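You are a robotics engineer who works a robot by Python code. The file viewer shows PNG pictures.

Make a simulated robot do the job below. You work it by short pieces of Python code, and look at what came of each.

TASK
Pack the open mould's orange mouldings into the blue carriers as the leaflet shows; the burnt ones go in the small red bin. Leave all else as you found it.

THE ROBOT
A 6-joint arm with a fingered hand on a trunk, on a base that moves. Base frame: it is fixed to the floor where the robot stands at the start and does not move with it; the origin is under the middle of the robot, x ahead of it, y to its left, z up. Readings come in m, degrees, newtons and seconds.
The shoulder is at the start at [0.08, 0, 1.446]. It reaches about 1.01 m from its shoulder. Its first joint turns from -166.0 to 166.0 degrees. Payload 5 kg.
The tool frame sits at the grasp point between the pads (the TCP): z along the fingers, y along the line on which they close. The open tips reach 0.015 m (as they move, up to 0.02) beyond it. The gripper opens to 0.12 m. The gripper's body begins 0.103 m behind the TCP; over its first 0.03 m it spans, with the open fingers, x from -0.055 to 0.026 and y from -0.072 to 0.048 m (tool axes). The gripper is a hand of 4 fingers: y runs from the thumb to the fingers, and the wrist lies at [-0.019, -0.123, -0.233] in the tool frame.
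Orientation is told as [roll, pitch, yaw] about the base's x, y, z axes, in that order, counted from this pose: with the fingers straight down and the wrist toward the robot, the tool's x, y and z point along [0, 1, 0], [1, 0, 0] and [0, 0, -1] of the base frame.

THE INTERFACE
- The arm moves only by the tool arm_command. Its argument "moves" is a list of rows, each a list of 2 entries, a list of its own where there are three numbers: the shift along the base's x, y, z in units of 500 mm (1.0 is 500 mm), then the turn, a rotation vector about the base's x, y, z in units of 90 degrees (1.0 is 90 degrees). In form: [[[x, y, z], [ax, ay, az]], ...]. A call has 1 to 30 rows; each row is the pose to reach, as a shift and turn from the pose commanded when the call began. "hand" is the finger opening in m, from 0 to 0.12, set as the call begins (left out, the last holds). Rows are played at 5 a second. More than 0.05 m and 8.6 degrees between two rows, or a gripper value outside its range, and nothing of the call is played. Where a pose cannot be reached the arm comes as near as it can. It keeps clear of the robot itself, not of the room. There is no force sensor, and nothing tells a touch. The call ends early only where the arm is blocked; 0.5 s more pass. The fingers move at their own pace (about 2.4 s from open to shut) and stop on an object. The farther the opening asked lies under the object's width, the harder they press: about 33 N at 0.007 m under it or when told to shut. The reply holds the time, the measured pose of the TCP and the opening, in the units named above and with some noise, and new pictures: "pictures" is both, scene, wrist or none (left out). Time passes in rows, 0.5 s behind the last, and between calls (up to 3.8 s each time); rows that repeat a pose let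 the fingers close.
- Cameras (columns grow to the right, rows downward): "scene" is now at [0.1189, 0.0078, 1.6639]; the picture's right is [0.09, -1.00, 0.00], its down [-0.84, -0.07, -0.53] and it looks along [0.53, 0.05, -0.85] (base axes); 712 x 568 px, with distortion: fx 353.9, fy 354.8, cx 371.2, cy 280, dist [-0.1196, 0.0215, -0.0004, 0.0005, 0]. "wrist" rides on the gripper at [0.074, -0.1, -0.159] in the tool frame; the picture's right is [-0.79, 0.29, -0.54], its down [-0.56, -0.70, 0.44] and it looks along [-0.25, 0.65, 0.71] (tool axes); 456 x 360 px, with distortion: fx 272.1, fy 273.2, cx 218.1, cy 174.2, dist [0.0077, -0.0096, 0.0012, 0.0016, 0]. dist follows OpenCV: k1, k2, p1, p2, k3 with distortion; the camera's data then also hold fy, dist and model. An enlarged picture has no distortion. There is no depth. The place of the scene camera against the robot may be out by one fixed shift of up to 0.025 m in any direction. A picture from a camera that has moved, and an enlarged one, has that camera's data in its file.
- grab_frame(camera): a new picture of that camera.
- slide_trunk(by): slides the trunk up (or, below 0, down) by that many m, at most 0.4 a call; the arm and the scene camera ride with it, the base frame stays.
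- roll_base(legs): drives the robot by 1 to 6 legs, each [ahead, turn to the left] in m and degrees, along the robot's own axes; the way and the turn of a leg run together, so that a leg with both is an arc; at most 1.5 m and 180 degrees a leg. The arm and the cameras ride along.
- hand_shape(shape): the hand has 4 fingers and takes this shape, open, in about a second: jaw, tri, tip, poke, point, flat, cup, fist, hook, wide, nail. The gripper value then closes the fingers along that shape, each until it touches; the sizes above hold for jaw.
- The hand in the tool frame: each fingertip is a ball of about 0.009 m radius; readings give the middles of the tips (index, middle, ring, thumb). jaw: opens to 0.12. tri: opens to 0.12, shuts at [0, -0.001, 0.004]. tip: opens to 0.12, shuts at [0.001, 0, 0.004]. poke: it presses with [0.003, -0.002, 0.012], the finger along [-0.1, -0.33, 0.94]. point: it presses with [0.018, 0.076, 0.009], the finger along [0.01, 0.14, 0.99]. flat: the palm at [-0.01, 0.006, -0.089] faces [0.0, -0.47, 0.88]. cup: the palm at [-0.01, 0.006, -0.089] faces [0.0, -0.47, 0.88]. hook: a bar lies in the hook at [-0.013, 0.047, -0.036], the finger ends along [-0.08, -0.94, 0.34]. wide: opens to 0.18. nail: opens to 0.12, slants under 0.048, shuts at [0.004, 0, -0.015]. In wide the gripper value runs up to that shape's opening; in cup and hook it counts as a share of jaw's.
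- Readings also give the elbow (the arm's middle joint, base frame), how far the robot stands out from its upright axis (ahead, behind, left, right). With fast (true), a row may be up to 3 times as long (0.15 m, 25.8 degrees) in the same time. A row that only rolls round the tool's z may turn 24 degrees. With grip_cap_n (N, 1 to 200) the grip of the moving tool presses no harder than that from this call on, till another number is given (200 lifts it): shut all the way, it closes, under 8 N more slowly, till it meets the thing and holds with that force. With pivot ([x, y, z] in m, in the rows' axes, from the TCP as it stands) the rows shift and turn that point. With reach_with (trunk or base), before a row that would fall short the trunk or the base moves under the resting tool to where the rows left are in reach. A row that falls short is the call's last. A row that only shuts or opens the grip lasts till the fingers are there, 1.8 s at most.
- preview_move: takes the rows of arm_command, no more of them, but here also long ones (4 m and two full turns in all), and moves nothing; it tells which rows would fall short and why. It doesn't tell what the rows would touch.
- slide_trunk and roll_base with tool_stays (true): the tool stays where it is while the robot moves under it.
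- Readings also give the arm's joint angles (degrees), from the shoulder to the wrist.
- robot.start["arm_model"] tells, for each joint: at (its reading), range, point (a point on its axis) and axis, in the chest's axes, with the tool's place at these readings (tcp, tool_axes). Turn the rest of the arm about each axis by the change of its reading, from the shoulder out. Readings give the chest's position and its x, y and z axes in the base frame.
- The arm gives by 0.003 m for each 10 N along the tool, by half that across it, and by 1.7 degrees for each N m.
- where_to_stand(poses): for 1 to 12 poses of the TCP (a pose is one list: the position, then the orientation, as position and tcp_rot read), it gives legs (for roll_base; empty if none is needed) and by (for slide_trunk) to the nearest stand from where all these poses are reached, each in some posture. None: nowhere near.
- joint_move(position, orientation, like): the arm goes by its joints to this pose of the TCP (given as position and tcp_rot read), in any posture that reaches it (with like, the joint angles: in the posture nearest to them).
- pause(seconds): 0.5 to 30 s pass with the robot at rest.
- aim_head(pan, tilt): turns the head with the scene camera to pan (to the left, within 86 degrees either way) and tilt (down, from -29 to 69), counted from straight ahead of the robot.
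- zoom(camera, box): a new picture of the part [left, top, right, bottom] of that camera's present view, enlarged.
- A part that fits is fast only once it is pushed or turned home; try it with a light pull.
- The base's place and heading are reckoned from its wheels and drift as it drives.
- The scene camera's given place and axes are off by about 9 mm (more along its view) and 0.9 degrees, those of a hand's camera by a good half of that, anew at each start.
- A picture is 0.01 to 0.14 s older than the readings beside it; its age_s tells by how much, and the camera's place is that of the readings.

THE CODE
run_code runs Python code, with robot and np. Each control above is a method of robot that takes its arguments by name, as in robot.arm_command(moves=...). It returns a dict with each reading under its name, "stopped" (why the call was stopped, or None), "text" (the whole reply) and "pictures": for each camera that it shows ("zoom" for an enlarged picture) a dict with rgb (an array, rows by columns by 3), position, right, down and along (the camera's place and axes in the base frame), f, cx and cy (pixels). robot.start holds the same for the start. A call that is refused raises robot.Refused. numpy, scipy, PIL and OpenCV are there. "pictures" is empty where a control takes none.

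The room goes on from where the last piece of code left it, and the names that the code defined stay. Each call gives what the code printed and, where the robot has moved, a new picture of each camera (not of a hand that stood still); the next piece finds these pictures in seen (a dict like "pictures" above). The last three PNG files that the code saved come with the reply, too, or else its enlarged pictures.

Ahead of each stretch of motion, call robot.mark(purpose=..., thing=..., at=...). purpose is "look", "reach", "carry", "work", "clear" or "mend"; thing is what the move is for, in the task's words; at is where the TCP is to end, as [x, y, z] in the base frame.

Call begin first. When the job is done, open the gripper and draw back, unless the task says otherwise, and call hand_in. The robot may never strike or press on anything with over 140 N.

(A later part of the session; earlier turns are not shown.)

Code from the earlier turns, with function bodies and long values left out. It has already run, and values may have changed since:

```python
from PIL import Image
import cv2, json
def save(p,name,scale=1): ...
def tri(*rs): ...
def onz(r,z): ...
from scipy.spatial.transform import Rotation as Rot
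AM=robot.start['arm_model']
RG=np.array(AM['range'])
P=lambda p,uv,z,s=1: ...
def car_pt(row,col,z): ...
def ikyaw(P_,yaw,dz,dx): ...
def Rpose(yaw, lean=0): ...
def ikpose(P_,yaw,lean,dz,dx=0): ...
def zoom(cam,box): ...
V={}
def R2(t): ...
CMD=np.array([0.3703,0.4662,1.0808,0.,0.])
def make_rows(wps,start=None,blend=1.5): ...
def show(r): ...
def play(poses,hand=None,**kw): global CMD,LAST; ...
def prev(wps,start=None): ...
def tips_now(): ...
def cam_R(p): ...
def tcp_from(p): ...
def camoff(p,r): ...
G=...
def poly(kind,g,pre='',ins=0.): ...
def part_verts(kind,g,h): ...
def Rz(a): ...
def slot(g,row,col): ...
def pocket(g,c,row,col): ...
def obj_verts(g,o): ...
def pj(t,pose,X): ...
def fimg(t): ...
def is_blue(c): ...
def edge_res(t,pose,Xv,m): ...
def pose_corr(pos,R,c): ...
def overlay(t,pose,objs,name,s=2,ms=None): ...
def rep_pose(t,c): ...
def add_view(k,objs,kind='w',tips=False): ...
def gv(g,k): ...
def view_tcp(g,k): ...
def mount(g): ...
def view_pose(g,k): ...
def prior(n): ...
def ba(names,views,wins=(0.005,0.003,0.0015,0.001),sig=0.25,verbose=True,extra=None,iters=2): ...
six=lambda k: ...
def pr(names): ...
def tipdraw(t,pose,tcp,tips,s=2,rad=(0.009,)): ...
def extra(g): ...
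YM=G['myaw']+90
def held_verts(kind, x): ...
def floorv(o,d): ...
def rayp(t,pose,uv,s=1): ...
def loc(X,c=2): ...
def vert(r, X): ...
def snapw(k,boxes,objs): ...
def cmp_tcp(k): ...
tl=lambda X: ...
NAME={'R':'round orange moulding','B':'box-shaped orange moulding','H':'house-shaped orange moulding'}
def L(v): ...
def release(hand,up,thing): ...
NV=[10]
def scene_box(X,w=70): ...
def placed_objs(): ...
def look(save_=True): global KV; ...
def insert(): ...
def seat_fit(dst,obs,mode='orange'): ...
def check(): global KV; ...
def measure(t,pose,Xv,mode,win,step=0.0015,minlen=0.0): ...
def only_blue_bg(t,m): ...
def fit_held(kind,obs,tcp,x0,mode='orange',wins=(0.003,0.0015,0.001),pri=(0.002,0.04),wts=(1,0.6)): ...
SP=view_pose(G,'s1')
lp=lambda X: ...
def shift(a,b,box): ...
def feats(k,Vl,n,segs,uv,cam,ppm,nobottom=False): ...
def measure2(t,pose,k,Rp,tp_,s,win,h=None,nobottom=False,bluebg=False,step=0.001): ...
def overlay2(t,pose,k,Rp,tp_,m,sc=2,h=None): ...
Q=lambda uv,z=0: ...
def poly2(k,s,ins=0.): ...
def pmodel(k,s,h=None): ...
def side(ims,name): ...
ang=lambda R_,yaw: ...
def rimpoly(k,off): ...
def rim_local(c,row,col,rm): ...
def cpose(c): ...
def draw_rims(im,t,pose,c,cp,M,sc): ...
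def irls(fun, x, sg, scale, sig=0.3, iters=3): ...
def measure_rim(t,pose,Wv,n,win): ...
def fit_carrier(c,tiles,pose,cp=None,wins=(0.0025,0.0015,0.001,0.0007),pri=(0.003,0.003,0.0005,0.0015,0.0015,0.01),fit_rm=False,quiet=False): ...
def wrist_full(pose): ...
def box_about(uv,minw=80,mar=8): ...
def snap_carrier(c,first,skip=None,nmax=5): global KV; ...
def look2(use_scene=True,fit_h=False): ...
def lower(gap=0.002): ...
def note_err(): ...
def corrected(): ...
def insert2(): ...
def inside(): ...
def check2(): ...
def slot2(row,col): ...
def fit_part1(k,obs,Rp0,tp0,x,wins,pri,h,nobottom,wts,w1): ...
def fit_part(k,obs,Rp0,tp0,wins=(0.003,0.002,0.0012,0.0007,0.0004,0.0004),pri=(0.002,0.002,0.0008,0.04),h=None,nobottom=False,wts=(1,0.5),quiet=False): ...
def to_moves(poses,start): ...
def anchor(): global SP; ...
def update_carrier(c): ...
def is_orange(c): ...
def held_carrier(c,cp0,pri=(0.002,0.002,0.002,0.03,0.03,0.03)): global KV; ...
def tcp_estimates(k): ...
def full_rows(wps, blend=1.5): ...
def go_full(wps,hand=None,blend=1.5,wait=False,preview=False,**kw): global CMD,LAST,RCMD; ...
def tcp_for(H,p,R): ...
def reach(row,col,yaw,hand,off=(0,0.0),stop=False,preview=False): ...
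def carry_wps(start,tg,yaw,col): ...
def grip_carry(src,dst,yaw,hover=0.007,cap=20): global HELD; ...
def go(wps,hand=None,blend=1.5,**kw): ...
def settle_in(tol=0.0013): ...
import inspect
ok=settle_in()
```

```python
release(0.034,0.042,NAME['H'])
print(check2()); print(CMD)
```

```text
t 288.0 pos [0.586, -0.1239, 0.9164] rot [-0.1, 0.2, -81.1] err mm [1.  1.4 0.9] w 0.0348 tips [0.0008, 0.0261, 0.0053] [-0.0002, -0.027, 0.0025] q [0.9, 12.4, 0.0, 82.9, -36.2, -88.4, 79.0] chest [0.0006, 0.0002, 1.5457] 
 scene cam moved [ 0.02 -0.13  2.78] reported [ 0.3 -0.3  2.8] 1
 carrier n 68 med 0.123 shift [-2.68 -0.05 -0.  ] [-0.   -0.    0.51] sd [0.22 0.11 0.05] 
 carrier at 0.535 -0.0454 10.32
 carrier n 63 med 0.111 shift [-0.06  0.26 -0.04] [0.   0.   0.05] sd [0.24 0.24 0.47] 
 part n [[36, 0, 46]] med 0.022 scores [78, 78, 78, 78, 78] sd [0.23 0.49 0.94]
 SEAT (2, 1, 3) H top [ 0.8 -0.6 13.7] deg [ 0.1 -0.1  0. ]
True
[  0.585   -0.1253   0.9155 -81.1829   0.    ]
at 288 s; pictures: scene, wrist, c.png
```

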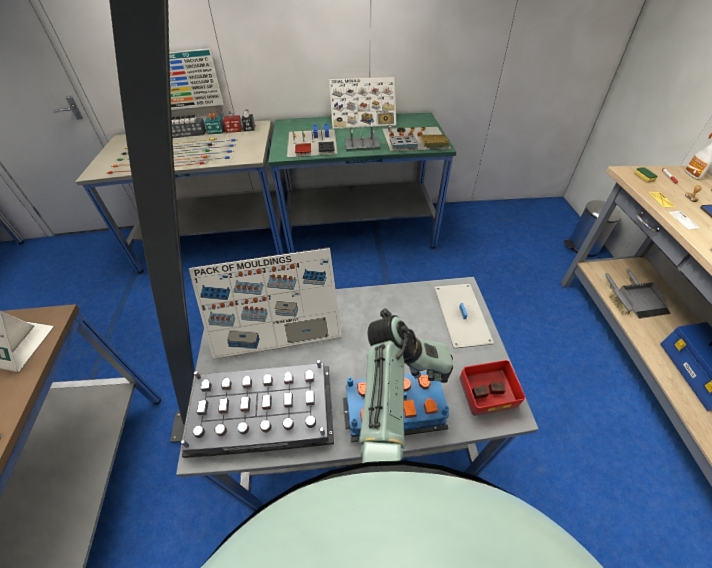

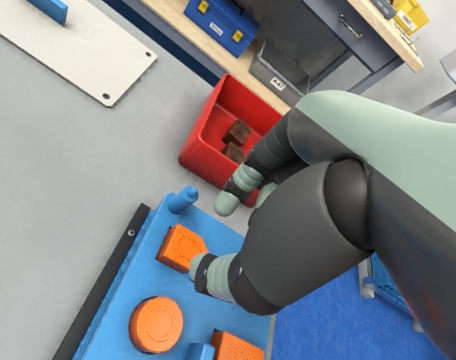

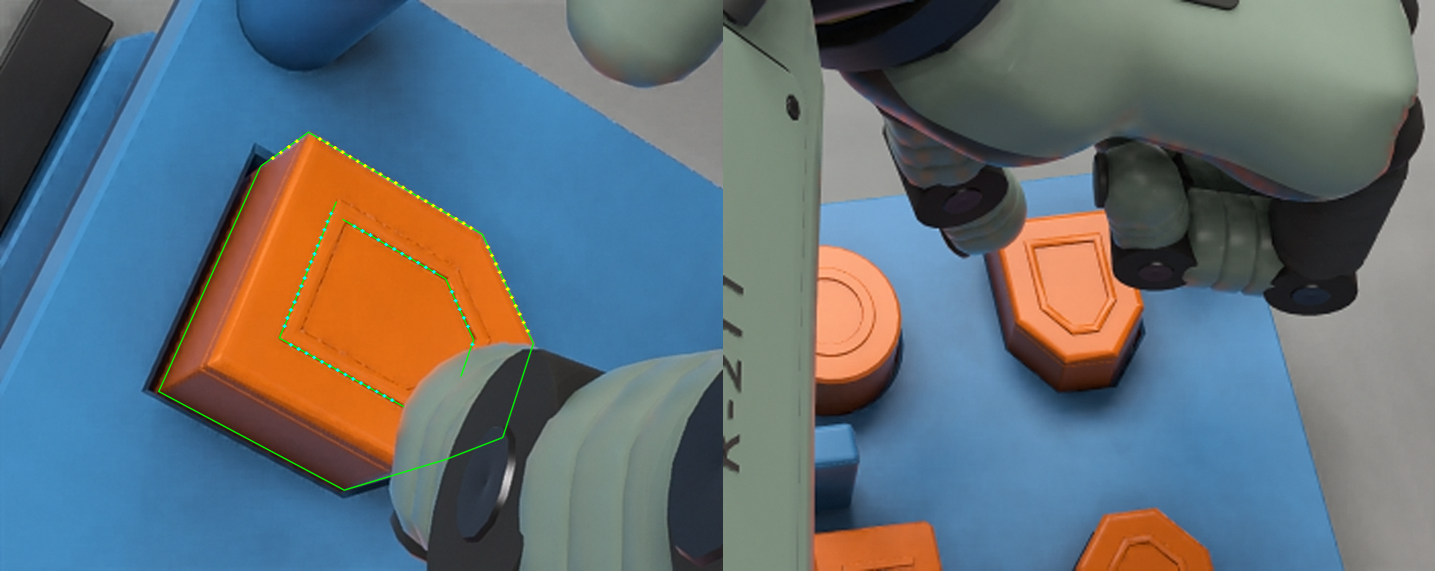

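```python
t1=zoom('scene',[255,290,345,350]); save(t1,'a.png',1.7)
t2=zoom('scene',[420,275,505,355]); save(t2,'b.png',1.7)
t3=zoom('wrist',[0,0,170,130]); save(t3,'c.png',2.0)
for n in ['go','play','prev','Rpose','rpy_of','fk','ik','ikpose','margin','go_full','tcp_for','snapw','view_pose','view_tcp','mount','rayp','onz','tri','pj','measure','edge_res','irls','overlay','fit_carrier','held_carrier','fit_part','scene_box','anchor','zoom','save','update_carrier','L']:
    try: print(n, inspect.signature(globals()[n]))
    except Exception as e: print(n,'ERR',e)
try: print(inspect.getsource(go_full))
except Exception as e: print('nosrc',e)
print({k:(round(v,4) if isinstance(v,float) else v) for k,v in G.items()})
```

```text
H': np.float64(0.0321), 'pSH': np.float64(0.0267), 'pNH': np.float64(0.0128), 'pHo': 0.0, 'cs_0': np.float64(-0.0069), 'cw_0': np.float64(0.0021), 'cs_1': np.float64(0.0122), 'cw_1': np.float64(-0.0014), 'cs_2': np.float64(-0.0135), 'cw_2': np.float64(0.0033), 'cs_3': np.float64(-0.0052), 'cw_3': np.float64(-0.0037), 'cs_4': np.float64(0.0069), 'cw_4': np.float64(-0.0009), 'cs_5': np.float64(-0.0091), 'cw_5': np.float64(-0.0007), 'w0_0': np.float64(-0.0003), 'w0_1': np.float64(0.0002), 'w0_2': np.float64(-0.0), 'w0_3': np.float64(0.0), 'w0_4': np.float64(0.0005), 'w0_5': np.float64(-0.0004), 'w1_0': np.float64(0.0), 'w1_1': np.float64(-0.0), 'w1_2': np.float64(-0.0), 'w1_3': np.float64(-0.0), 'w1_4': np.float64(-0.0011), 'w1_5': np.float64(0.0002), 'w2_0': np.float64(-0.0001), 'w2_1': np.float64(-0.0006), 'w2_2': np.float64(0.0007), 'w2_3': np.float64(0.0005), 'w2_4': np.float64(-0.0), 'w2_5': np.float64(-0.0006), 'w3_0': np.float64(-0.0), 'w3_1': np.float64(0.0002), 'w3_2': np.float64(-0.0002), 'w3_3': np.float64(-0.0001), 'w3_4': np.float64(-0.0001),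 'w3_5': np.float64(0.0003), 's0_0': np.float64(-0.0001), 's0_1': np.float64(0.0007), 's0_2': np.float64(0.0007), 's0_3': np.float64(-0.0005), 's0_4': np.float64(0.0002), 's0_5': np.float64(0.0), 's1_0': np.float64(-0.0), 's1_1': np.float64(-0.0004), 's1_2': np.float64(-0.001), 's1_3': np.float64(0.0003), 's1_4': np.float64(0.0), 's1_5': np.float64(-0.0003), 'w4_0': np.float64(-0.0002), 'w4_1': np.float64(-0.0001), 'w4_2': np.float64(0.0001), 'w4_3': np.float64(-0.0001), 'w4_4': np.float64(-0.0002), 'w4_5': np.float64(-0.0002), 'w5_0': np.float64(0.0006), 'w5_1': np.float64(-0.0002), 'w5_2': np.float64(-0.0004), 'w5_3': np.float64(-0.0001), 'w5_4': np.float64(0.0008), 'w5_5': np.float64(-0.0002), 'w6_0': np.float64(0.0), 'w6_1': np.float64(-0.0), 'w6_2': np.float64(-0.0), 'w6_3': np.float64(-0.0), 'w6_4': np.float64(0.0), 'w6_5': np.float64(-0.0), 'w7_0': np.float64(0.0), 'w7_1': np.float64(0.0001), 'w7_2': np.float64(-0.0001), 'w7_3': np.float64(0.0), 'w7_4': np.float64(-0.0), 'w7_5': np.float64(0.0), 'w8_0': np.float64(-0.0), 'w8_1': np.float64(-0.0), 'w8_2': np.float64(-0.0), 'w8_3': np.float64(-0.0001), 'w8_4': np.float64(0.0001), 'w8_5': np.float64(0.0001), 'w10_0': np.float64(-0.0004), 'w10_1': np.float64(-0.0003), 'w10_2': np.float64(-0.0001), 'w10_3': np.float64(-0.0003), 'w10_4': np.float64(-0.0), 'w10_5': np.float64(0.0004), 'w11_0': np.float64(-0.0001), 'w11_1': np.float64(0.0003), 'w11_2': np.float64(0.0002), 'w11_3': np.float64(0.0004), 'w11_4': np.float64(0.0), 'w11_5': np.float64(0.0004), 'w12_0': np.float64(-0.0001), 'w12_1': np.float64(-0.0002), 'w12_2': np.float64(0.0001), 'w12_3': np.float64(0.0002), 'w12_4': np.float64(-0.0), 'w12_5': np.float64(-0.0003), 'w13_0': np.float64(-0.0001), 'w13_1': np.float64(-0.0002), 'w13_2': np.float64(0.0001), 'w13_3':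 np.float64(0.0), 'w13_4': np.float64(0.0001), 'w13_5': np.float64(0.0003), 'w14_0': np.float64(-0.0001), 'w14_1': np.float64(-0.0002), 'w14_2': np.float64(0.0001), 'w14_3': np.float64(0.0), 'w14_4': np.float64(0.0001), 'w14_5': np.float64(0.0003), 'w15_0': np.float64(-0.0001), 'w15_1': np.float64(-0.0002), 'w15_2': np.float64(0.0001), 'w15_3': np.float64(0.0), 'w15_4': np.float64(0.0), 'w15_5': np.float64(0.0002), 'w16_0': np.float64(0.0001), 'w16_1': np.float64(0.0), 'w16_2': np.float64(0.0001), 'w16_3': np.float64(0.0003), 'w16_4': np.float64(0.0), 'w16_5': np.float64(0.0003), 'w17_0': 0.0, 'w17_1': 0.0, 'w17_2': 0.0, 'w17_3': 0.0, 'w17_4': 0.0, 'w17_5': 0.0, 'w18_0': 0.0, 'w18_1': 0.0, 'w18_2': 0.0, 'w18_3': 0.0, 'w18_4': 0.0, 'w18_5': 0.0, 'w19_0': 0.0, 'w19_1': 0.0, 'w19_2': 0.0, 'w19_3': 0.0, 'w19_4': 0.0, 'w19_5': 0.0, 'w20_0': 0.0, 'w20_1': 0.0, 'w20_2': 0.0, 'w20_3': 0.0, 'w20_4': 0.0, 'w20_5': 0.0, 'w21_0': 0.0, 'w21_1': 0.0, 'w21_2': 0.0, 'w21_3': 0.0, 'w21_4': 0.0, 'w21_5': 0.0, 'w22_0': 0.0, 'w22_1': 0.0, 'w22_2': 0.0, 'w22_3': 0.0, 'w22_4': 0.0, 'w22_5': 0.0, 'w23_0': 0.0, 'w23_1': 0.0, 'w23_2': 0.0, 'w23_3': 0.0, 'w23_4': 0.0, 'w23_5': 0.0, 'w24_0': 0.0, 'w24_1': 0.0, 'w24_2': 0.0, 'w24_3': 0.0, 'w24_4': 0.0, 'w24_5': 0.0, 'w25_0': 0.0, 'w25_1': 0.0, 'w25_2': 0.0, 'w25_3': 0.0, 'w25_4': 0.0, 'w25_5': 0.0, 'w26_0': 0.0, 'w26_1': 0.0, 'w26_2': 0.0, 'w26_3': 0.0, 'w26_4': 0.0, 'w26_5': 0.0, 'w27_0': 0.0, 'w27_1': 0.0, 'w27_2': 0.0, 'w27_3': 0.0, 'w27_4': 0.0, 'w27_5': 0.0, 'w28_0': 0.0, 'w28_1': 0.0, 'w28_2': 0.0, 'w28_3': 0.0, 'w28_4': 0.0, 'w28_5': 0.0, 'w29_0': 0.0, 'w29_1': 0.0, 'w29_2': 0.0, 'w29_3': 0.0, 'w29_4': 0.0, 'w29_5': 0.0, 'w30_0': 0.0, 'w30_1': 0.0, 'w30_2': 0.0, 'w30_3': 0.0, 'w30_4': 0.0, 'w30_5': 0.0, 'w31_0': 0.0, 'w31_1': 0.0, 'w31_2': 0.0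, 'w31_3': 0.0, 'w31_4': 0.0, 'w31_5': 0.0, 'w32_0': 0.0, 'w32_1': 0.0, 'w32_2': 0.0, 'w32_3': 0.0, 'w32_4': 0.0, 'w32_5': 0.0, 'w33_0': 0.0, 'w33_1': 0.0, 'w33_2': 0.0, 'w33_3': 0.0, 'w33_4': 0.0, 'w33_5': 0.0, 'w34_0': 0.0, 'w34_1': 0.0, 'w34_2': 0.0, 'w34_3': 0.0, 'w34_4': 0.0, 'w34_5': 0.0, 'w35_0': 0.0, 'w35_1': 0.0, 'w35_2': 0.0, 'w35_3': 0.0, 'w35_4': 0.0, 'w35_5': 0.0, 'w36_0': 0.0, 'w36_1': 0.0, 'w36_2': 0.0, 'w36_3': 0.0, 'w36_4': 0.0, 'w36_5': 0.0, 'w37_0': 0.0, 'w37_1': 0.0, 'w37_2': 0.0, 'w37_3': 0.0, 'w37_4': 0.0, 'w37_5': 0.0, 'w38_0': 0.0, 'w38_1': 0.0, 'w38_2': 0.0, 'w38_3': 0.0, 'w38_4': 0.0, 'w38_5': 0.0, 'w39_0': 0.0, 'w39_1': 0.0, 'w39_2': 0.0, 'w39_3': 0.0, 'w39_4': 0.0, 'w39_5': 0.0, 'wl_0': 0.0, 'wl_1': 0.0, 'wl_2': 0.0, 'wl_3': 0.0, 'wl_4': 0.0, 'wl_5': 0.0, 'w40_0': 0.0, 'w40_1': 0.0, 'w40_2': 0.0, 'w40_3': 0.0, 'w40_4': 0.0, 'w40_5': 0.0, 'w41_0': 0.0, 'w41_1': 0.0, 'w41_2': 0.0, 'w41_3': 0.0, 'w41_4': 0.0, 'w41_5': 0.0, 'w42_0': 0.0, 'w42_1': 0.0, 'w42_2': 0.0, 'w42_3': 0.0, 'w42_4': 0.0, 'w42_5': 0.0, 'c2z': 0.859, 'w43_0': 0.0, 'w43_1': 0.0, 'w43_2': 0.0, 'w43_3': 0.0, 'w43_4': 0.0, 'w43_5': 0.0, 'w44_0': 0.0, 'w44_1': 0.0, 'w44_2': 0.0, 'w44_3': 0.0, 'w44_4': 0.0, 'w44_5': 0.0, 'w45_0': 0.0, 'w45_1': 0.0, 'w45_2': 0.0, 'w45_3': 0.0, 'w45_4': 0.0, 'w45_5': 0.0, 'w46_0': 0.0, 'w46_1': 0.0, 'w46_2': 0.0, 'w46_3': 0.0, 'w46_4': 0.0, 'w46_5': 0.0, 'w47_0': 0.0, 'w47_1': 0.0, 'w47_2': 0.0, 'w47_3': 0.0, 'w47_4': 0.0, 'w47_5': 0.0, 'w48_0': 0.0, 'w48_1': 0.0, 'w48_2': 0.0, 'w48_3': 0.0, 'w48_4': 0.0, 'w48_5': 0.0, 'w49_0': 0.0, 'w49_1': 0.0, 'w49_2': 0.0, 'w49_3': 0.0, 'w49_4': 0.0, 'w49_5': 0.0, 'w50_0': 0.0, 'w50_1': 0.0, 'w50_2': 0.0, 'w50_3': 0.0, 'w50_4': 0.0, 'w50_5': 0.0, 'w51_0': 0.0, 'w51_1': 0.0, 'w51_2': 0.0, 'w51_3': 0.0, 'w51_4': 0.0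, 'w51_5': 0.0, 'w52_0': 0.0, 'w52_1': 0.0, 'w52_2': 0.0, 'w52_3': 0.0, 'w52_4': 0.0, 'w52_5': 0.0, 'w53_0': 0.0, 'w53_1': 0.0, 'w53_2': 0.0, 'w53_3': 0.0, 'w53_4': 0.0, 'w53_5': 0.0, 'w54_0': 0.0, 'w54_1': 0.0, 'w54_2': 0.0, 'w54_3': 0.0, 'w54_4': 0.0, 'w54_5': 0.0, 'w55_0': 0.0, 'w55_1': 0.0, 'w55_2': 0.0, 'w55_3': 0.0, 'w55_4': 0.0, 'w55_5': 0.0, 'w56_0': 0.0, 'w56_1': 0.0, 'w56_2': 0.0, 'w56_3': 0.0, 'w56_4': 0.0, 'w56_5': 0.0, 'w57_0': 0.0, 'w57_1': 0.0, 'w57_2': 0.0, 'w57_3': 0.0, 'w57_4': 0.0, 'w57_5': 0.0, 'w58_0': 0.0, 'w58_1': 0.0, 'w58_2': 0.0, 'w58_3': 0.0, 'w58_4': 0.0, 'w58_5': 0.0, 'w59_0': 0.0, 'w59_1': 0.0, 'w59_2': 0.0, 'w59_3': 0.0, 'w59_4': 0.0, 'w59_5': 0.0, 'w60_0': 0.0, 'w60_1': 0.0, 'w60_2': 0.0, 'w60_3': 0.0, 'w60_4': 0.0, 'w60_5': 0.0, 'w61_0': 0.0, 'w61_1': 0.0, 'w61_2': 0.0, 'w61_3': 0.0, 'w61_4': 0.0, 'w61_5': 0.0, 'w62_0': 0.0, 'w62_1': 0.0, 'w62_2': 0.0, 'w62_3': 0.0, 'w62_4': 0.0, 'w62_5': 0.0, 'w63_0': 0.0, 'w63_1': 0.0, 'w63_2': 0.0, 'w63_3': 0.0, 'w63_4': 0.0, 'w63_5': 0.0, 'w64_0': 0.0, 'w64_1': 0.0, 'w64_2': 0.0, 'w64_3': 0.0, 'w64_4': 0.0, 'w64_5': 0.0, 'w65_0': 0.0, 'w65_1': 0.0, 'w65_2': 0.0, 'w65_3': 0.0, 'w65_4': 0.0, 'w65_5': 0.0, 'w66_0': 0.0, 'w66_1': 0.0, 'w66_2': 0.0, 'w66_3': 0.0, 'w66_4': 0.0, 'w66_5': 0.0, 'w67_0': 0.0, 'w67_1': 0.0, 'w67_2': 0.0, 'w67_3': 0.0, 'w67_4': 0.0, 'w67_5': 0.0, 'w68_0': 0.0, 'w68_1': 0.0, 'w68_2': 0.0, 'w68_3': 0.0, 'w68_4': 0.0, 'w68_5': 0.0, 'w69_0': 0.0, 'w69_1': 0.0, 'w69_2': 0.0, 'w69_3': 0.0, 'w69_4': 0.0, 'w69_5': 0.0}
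at 288 s; pictures: a.png, b.png, c.png
```

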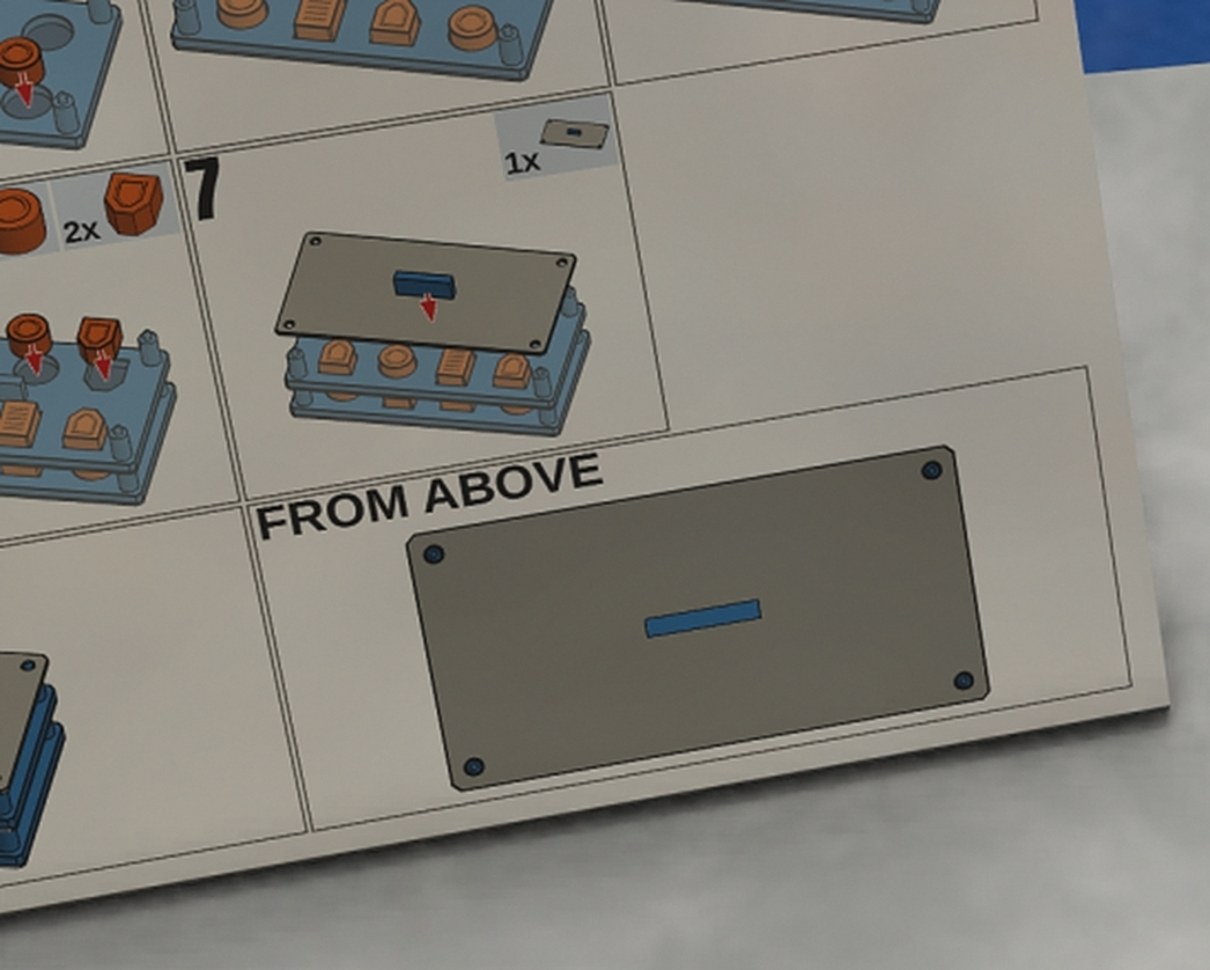

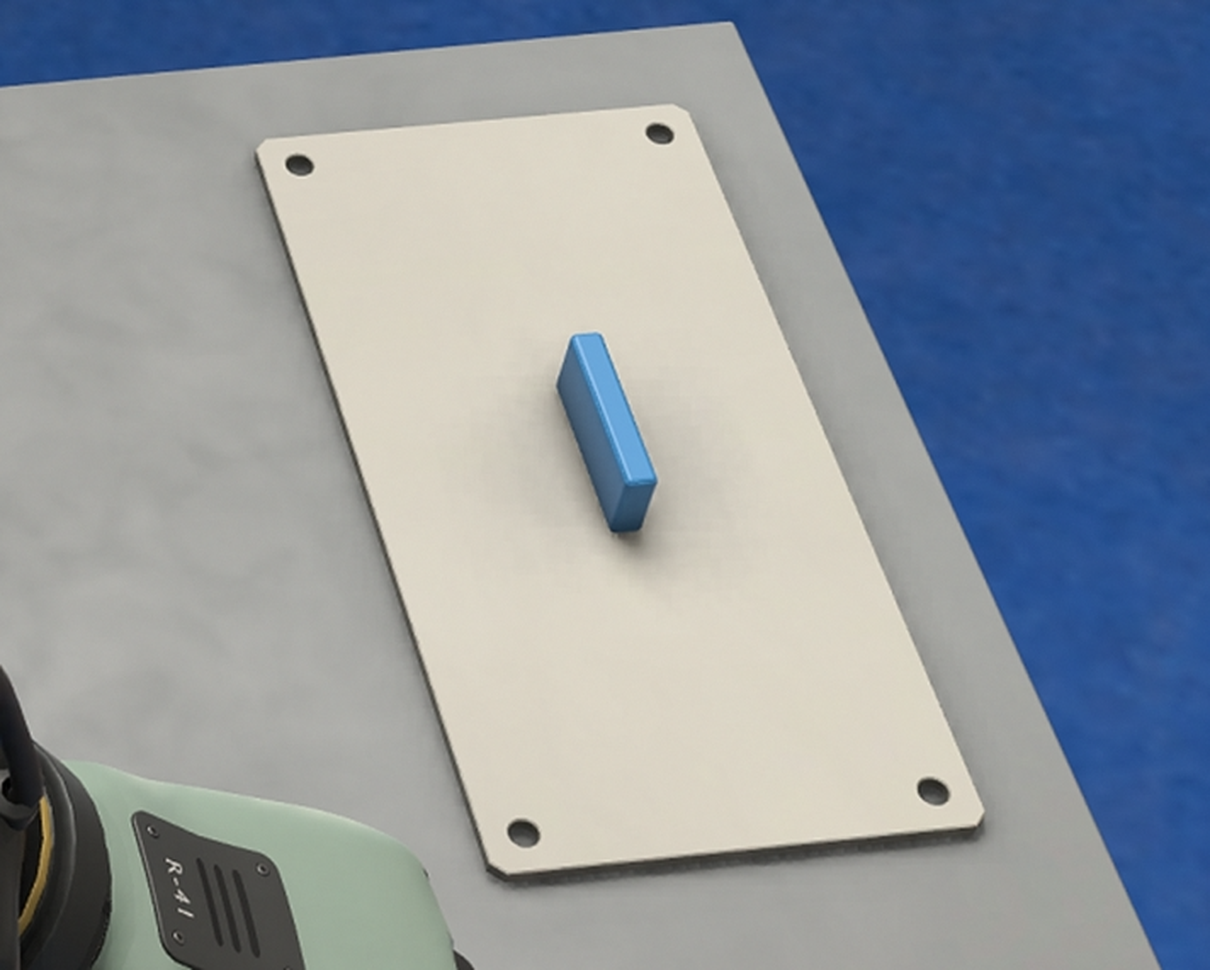

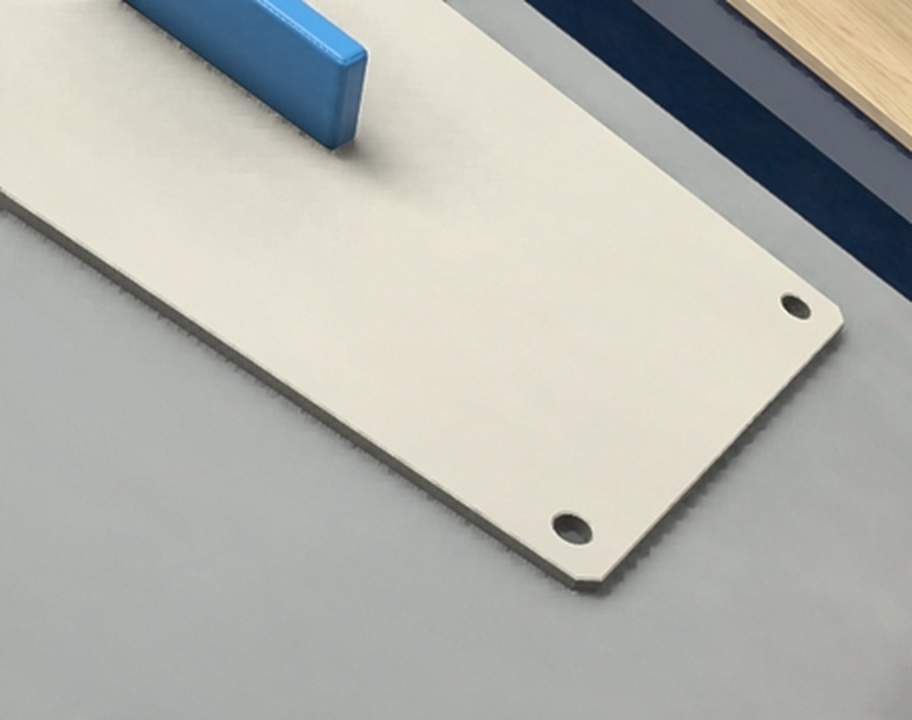

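```python
anchor()
KL='w%d'%NV[0];NV[0]+=1
snapw(KL,[[0,0,100,79],[70,30,170,115]],[])
wp=view_pose(G,KL)
TS=[zoom('scene',b) for b in [[425,275,495,331],[435,305,505,361]]]
def find_holes(t,pose,Xs,r=0.0045):
    out=[]
    for X in Xs:
        uv,dep=pj(t,pose,X[None]);u,v=uv[0];H,W=t['rgb'].shape[:2]
        if not(10<u<W-10 and 10<v<H-10): out.append(None);continue
        rad=int(t['f']/dep[0]*0.0095)
        g=np.asarray(t['rgb']).astype(float).mean(-1)
        m=(g<150).astype('uint8');n,lab,st,ce=cv2.connectedComponentsWithStats(m)
        best=None
        for i in range(1,n):
            if 20<st[i,4]<4*rad*rad and np.hypot(*(ce[i]-uv[0]))<rad*1.2: best=ce[i]
        out.append(best)
    return out
hp=[(299,165),(659,133),(523,833),(933,791)]
X=np.array([onz(rayp(t2,SP,u,1.7),0.804) for u in hp]);print(X,X.mean(0))
print(np.linalg.norm(X[0]-X[1]),np.linalg.norm(X[2]-X[3]),np.linalg.norm(X[0]-X[2]),np.linalg.norm(X[1]-X[3]))
d=(X[0]+X[1]-X[2]-X[3]);print(np.degrees(np.arctan2(d[1],d[0])))
for u in [(587,337),(640,480)]: print([onz(rayp(t2,SP,u,1.7),z).round(4) for z in (0.824,0.828,0.832)])
for u in [(572,527),(796,306)]: print(onz(rayp(t3,wp,u,2),0.804))
print(tri(rayp(t3,wp,(572,527),2),rayp(t2,SP,hp[2],1.7)),tri(rayp(t3,wp,(796,306),2),rayp(t2,SP,hp[3],1.7)))
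print(tri(rayp(t3,wp,(356,57),2),rayp(t2,SP,(640,480),1.7)))
```

```text
scene cam moved [ 0.02 -0.13  2.79] reported [ 0.3 -0.3  2.8] 1
[[ 0.9965 -0.2003  0.804 ]
 [ 1.0174 -0.3145  0.804 ]
 [ 0.7564 -0.2435  0.804 ]
 [ 0.777  -0.3579  0.804 ]] [ 0.8868 -0.279   0.804 ]
0.11603497983431124 0.11623785252265009 0.24394294743964087 0.24422584603897604
10.219542218316125
[array([ 0.9162, -0.2759,  0.824 ]), array([ 0.9129, -0.2747,  0.828 ]), array([ 0.9096, -0.2735,  0.832 ])]
[array([ 0.8641, -0.2848,  0.824 ]), array([ 0.861 , -0.2835,  0.828 ]), array([ 0.8579, -0.2823,  0.832 ])]
[ 0.7552 -0.2446  0.804 ]
[ 0.7756 -0.3594  0.804 ]
(array([ 0.7545, -0.2427,  0.8065]), [np.float64(0.0002946335688934386), np.float64(0.00029463356889346254)]) (array([ 0.775 , -0.3569,  0.8063]), [np.float64(0.0004348417025494024), np.float64(0.0004348417025492699)])
(array([ 0.8573, -0.2824,  0.8316]), [np.float64(0.0007590601234133648), np.float64(0.0007590601234134747)])
at 288 s; pictures: 663_zoom.png, 664_zoom.png, 665_zoom.png
```

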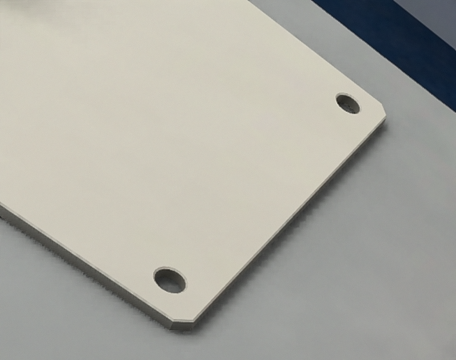

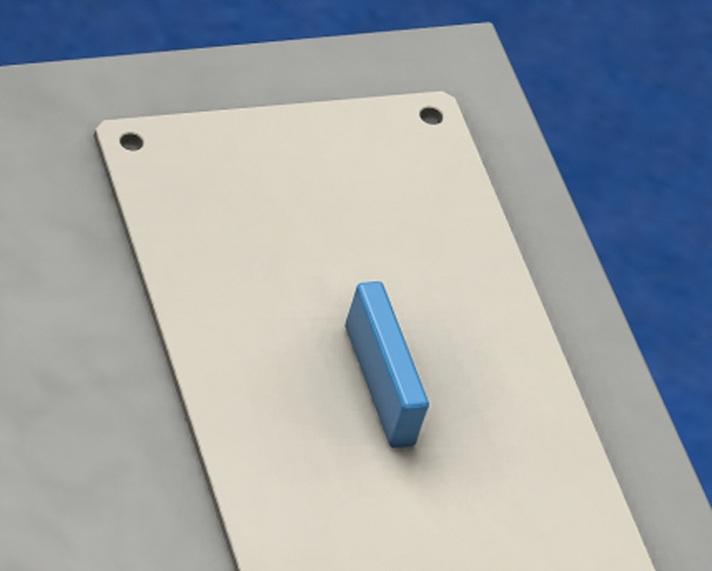

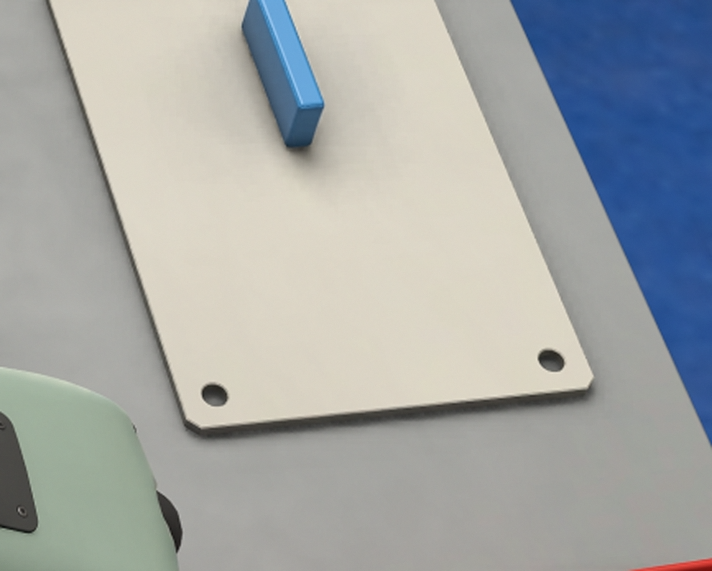

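```python
LID=dict(hx=0.070,hy=0.134,ch=0.004,th=0.004,hr=0.0044,hl=0.028,hw=0.005,hh=0.024)
def lid_parts(D=LID):
    hx,hy,ch=D['hx'],D['hy'],D['ch']
    o=np.array([[sx*(hx-a),sy*(hy-b),0] for sx in(1,-1) for sy in(1,-1) for a,b in((ch,0),(0,ch))])
    an=np.linspace(0,2*np.pi,16,endpoint=False)
    holes=[np.c_[sx*0.058+D['hr']*np.cos(an),sy*0.122+D['hr']*np.sin(an),0*an] for sx in(1,-1) for sy in(1,-1)]
    hd=np.array([[sx*(D['hw']-a),sy*(D['hl']-b),z] for sx in(1,-1) for sy in(1,-1) for a,b,z in((0.0007,0,0),(0,0.0007,0),(0.0007,0,D['hh']-0.0007),(0,0.0007,D['hh']-0.0007),(0.0007,0.0007,D['hh']))])
    return [(o,'light')]+[(h,'dark') for h in holes]+[(hd,'blue')]
def fit_lid(obs,lp,wins=(0.003,0.002,0.0012,0.0007),pri=(0.003,0.003,0.002,0.002,0.002,0.02),dims=(),use=range(6),quiet=False):
    p0,R0_=lp;x=np.zeros(6+len(dims));sg=np.r_[pri,[0.001]*len(dims)]
    P_=lambda x:(p0+x[:3],Rot.from_rotvec(x[3:6]).as_matrix()@R0_)
    D_=lambda x:dict(LID,**{k:LID[k]+x[6+i] for i,k in enumerate(dims)})
    for win in wins:
        p,R=P_(x);M=[];ps=lid_parts(D_(x))
        for t,pose in obs:
            for i in use:
                m=measure(t,pose,p+ps[i][0]@R.T,ps[i][1],min(win,0.003) if 1<=i<=4 else win,step=0.004 if i==0 else 0.0015)
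                if m: M.append((t,pose,i,m))
        def f(x):
            p,R=P_(x);ps=lid_parts(D_(x))
            return np.concatenate([edge_res(t,pose,p+ps[i][0]@R.T,m) for t,pose,i,m in M])
        x,rr=irls(f,x,sg,max(0.2,win*400),sig=0.6)
    p,R=P_(x)
    if not quiet: print(' lid n',[(i,len(m['E'])) for _,_,i,m in M],'med',np.median(np.abs(rr)).round(3),'at',p.round(4),Rot.from_matrix(R).as_euler('xyz',degrees=True).round(2),{k:round(D_(x)[k]*1000,2) for k in dims},'sd',(np.sqrt(np.diag(irls.cov))[:3]*1000).round(2))
    return (p,R),D_(x),M
Rz=lambda a:Rot.from_euler('z',a,degrees=True).as_matrix()
lp0=(np.array([0.8865,-0.279,0.8045]),Rz(-79.8))
lp,D,M=fit_lid([(t,SP) for t in TS],lp0,dims=('hx','hy','ch','hr','hl','hw','hh'),pri=(0.003,0.003,0.002,0.0005,0.0005,0.02))
ims=[overlay(t,SP,[lp[0]+v@lp[1].T for v,_ in lid_parts(D)],None,1.0,[m for tt,_,_,m in M if tt is t]) for t in TS]
Image.fromarray(np.hstack(ims)).save('a.png')
lpw,Dw,Mw=fit_lid([(t,wp) for t in V[KL]],lp,dims=('hx','hy','ch','hr','hl','hw','hh'),pri=(0.003,0.003,0.002,0.002,0.002,0.02))
ims=[overlay(t,wp,[lpw[0]+v@lpw[1].T for v,_ in lid_parts(Dw)],None,1.6,[m for tt,_,_,m in Mw if tt is t]) for t in V[KL]]
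h=min(i.shape[0] for i in ims);Image.fromarray(np.hstack([i[:h] for i in ims])).save('b.png')
pick=[0.8865,-0.279,0.822,0,0,-79.8];place=[0.535,-0.045,0.91,0,0,10.3]
print(robot.where_to_stand(poses=[pick,[0.8865,-0.279,0.90,0,0,-79.8],place,[0.535,-0.045,0.95,0,0,10.3]])['text'])
print(robot.where_to_stand(poses=[pick])['text'])
for dz in (0.1,0,-0.1,-0.2,-0.3):
    print(dz,[ (dx,round(ikpose(pick[:3],-79.8,0,dz,dx)[1]),ikpose(pick[:3],-79.8,0,dz,dx)[0][3].round()) for dx in (0,0.05,0.1,0.15,0.2)])
print(RG)
```

```text
lid n [(0, 111), (1, 16), (3, 16), (5, 75), (0, 106), (2, 16), (4, 16), (5, 66)] med 0.053 at [ 0.8853 -0.2788  0.8054] [  0.    0.  -79.8] {'hx': np.float64(69.9), 'hy': np.float64(133.92), 'ch': np.float64(4.05), 'hr': np.float64(4.39), 'hl': np.float64(28.27), 'hw': np.float64(3.86), 'hh': np.float64(26.44)} sd [0.66 0.25 0.84]
 lid n [(0, 30), (5, 51), (0, 45), (2, 12), (4, 16)] med 0.061 at [ 0.8844 -0.2787  0.8057] [  0.05   0.01 -79.91] {'hx': np.float64(70.17), 'hy': np.float64(133.92), 'ch': np.float64(4.02), 'hr': np.float64(4.29), 'hl': np.float64(28.25), 'hw': np.float64(3.09), 'hh': np.float64(25.47)} sd [0.47 0.94 0.91]
legs: [[0.0, -45.0], [0.3182, 0.0], [0.0, 30.0]]
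by: -0.1
legs: [[0.0, -33.7], [0.2704, 0.0], [0.0, 33.7]]
by: -0.3
0.1 [(0, -99, np.float64(12.0)), (0.05, -99, np.float64(12.0)), (0.1, -99, np.float64(12.0)), (0.15, -99, np.float64(12.0)), (0.2, -99, np.float64(12.0))]
0 [(0, -99, np.float64(12.0)), (0.05, -99, np.float64(12.0)), (0.1, -99, np.float64(12.0)), (0.15, 23, np.float64(25.0)), (0.2, 45, np.float64(52.0))]
-0.1 [(0, -99, np.float64(12.0)), (0.05, -99, np.float64(12.0)), (0.1, 26, np.float64(28.0)), (0.15, 35, np.float64(55.0)), (0.2, 30, np.float64(71.0))]
-0.2 [(0, -99, np.float64(12.0)), (0.05, -99, np.float64(12.0)), (0.1, 29, np.float64(50.0)), (0.15, 23, np.float64(68.0)), (0.2, 18, np.float64(81.0))]
-0.3 [(0, -99, np.float64(12.0)), (0.05, 30, np.float64(33.0)), (0.1, 19, np.float64(58.0)), (0.15, 12, np.float64(75.0)), (0.2, 7, np.float64(87.0))]
[[-164.  164.]
 [ -66.  124.]
 [   0.    0.]
 [   2.  147.]
 [-164.  164.]
 [-115.  115.]
 [-172.  172.]]
at 288 s; pictures: scene, wrist, a.png, b.png
```

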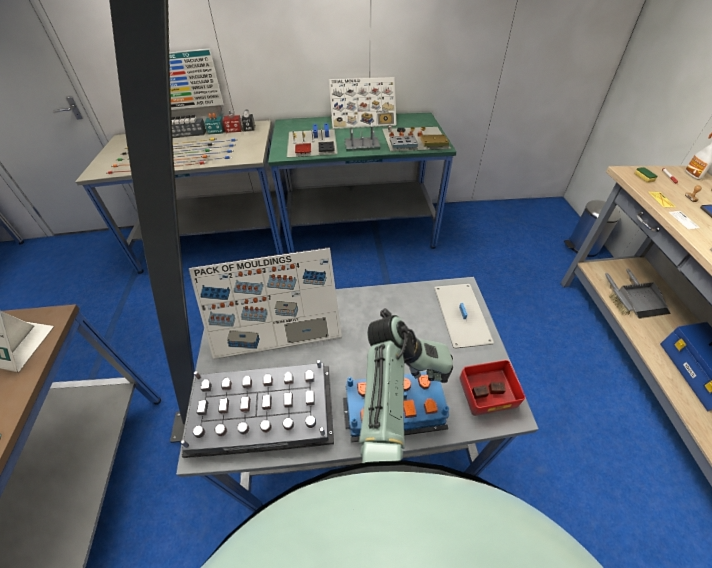

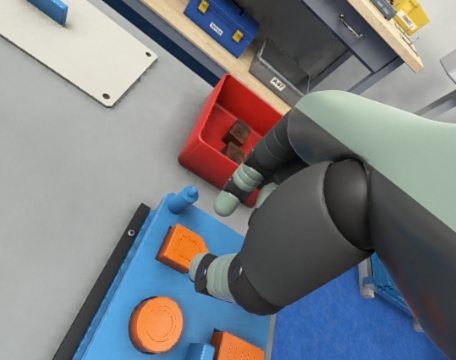

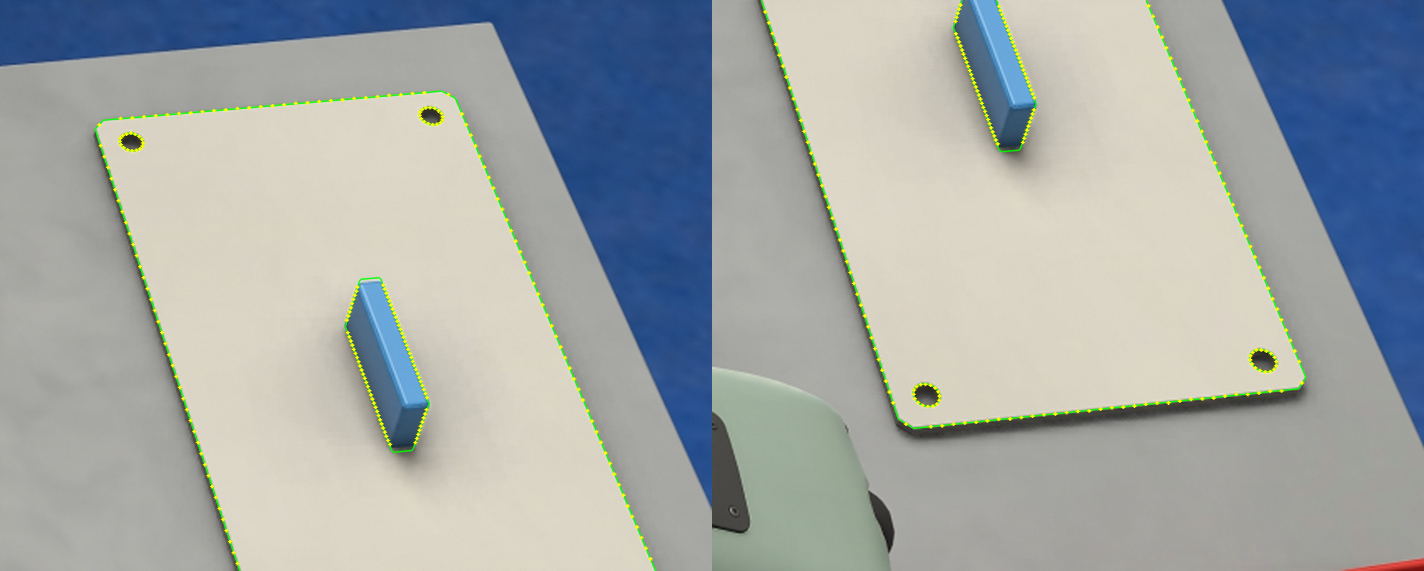

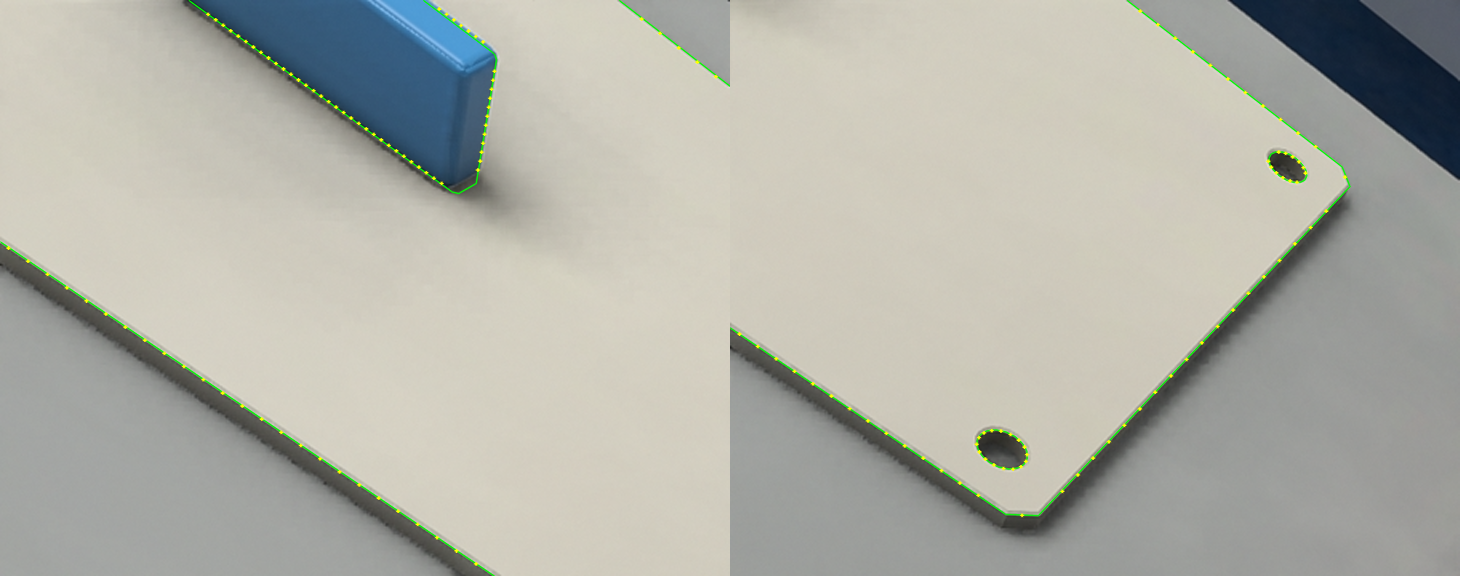

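```python
LID.update(hx=0.070,hy=0.134,ch=0.004,hr=0.00435,hw=0.004,hl=0.028,hh=0.025)
ta=zoom('scene',[160,400,380,568]);save(ta,'a.png',1.5)
tb=zoom('scene',[380,400,600,568]);save(tb,'b.png',1.5)
tc=zoom('wrist',[260,200,456,360]);save(tc,'c.png',2)
print({k:v for k,v in robot.start.items() if k not in('pictures','text','arm_model')})
print(AM)
full=seen['scene']
for uv in [(177,474),(538,430)]:
    pass
```

```text
{'stopped': None, 'time_s': 0.0, 'position': [0.3703, 0.4665, 0.9809], 'tcp_rot': [0.0, 0.0, 0.0], 'width': 0.1193, 'shape': 'jaw', 'fingertips': [[0.0082, 0.068, 0.0041], [-0.0138, 0.0693, 0.0054], [-0.0364, 0.0693, -0.0004], [-0.0004, -0.0697, 0.0021]], 'joint angles': [-69.5, 18.5, 0.0, 102.5, -35.4, -103.3, 55.6], 'elbow': [0.1397, 0.1559, 1.0694], 'trunk travel left (down, up)': [-0.725, 0.115], 'robot x, y, heading': [0.0048, -0.0002, -0.1], 'stands out': [0.462, 0.296, 0.557, 0.338], 'chest position': [0.0003, 0.0006, 1.4452], 'chest axes': [[1.0, 0.0, 0.0], [0.0, 1.0, -0.0001], [0.0, 0.0001, 1.0]], 'head pan, tilt': [4.9, 57.9]}
{'at': [-69.46, 18.5, 0.0, 102.5, -35.36, -103.33, 55.58], 'range': [[-164.0, 164.0], [-66.0, 124.0], [0.0, 0.0], [2.0, 147.0], [-164.0, 164.0], [-115.0, 115.0], [-172.0, 172.0]], 'point': [[0.0799, -0.0002, 0.1051], [0.0799, -0.0002, 0.0001], [0.0935, 0.0361, -0.1157], [0.1382, 0.1552, -0.3737], [0.1779, 0.2612, -0.3508], [0.2474, 0.4467, -0.2318], [0.2895, 0.4467, -0.2877]], 'axis': [[0.0, 0.0001, -1.0], [0.9364, -0.3508, 0.0], [0.0, 0.0, 0.0], [0.9364, -0.3508, 0.0], [0.3007, 0.8026, 0.5152], [0.6591, -0.5653, 0.4959], [0.6014, 0.0004, -0.7989]], 'slides': [False, False, False, False, False, False, False], 'tcp': [0.3702, 0.4662, -0.4648], 'tool_axes': [[-0.0001, 1.0, 0.0003], [1.0, 0.0001, -0.0005], [-0.0005, 0.0003, -1.0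]]}
at 288 s; pictures: a.png, b.png, c.png
```

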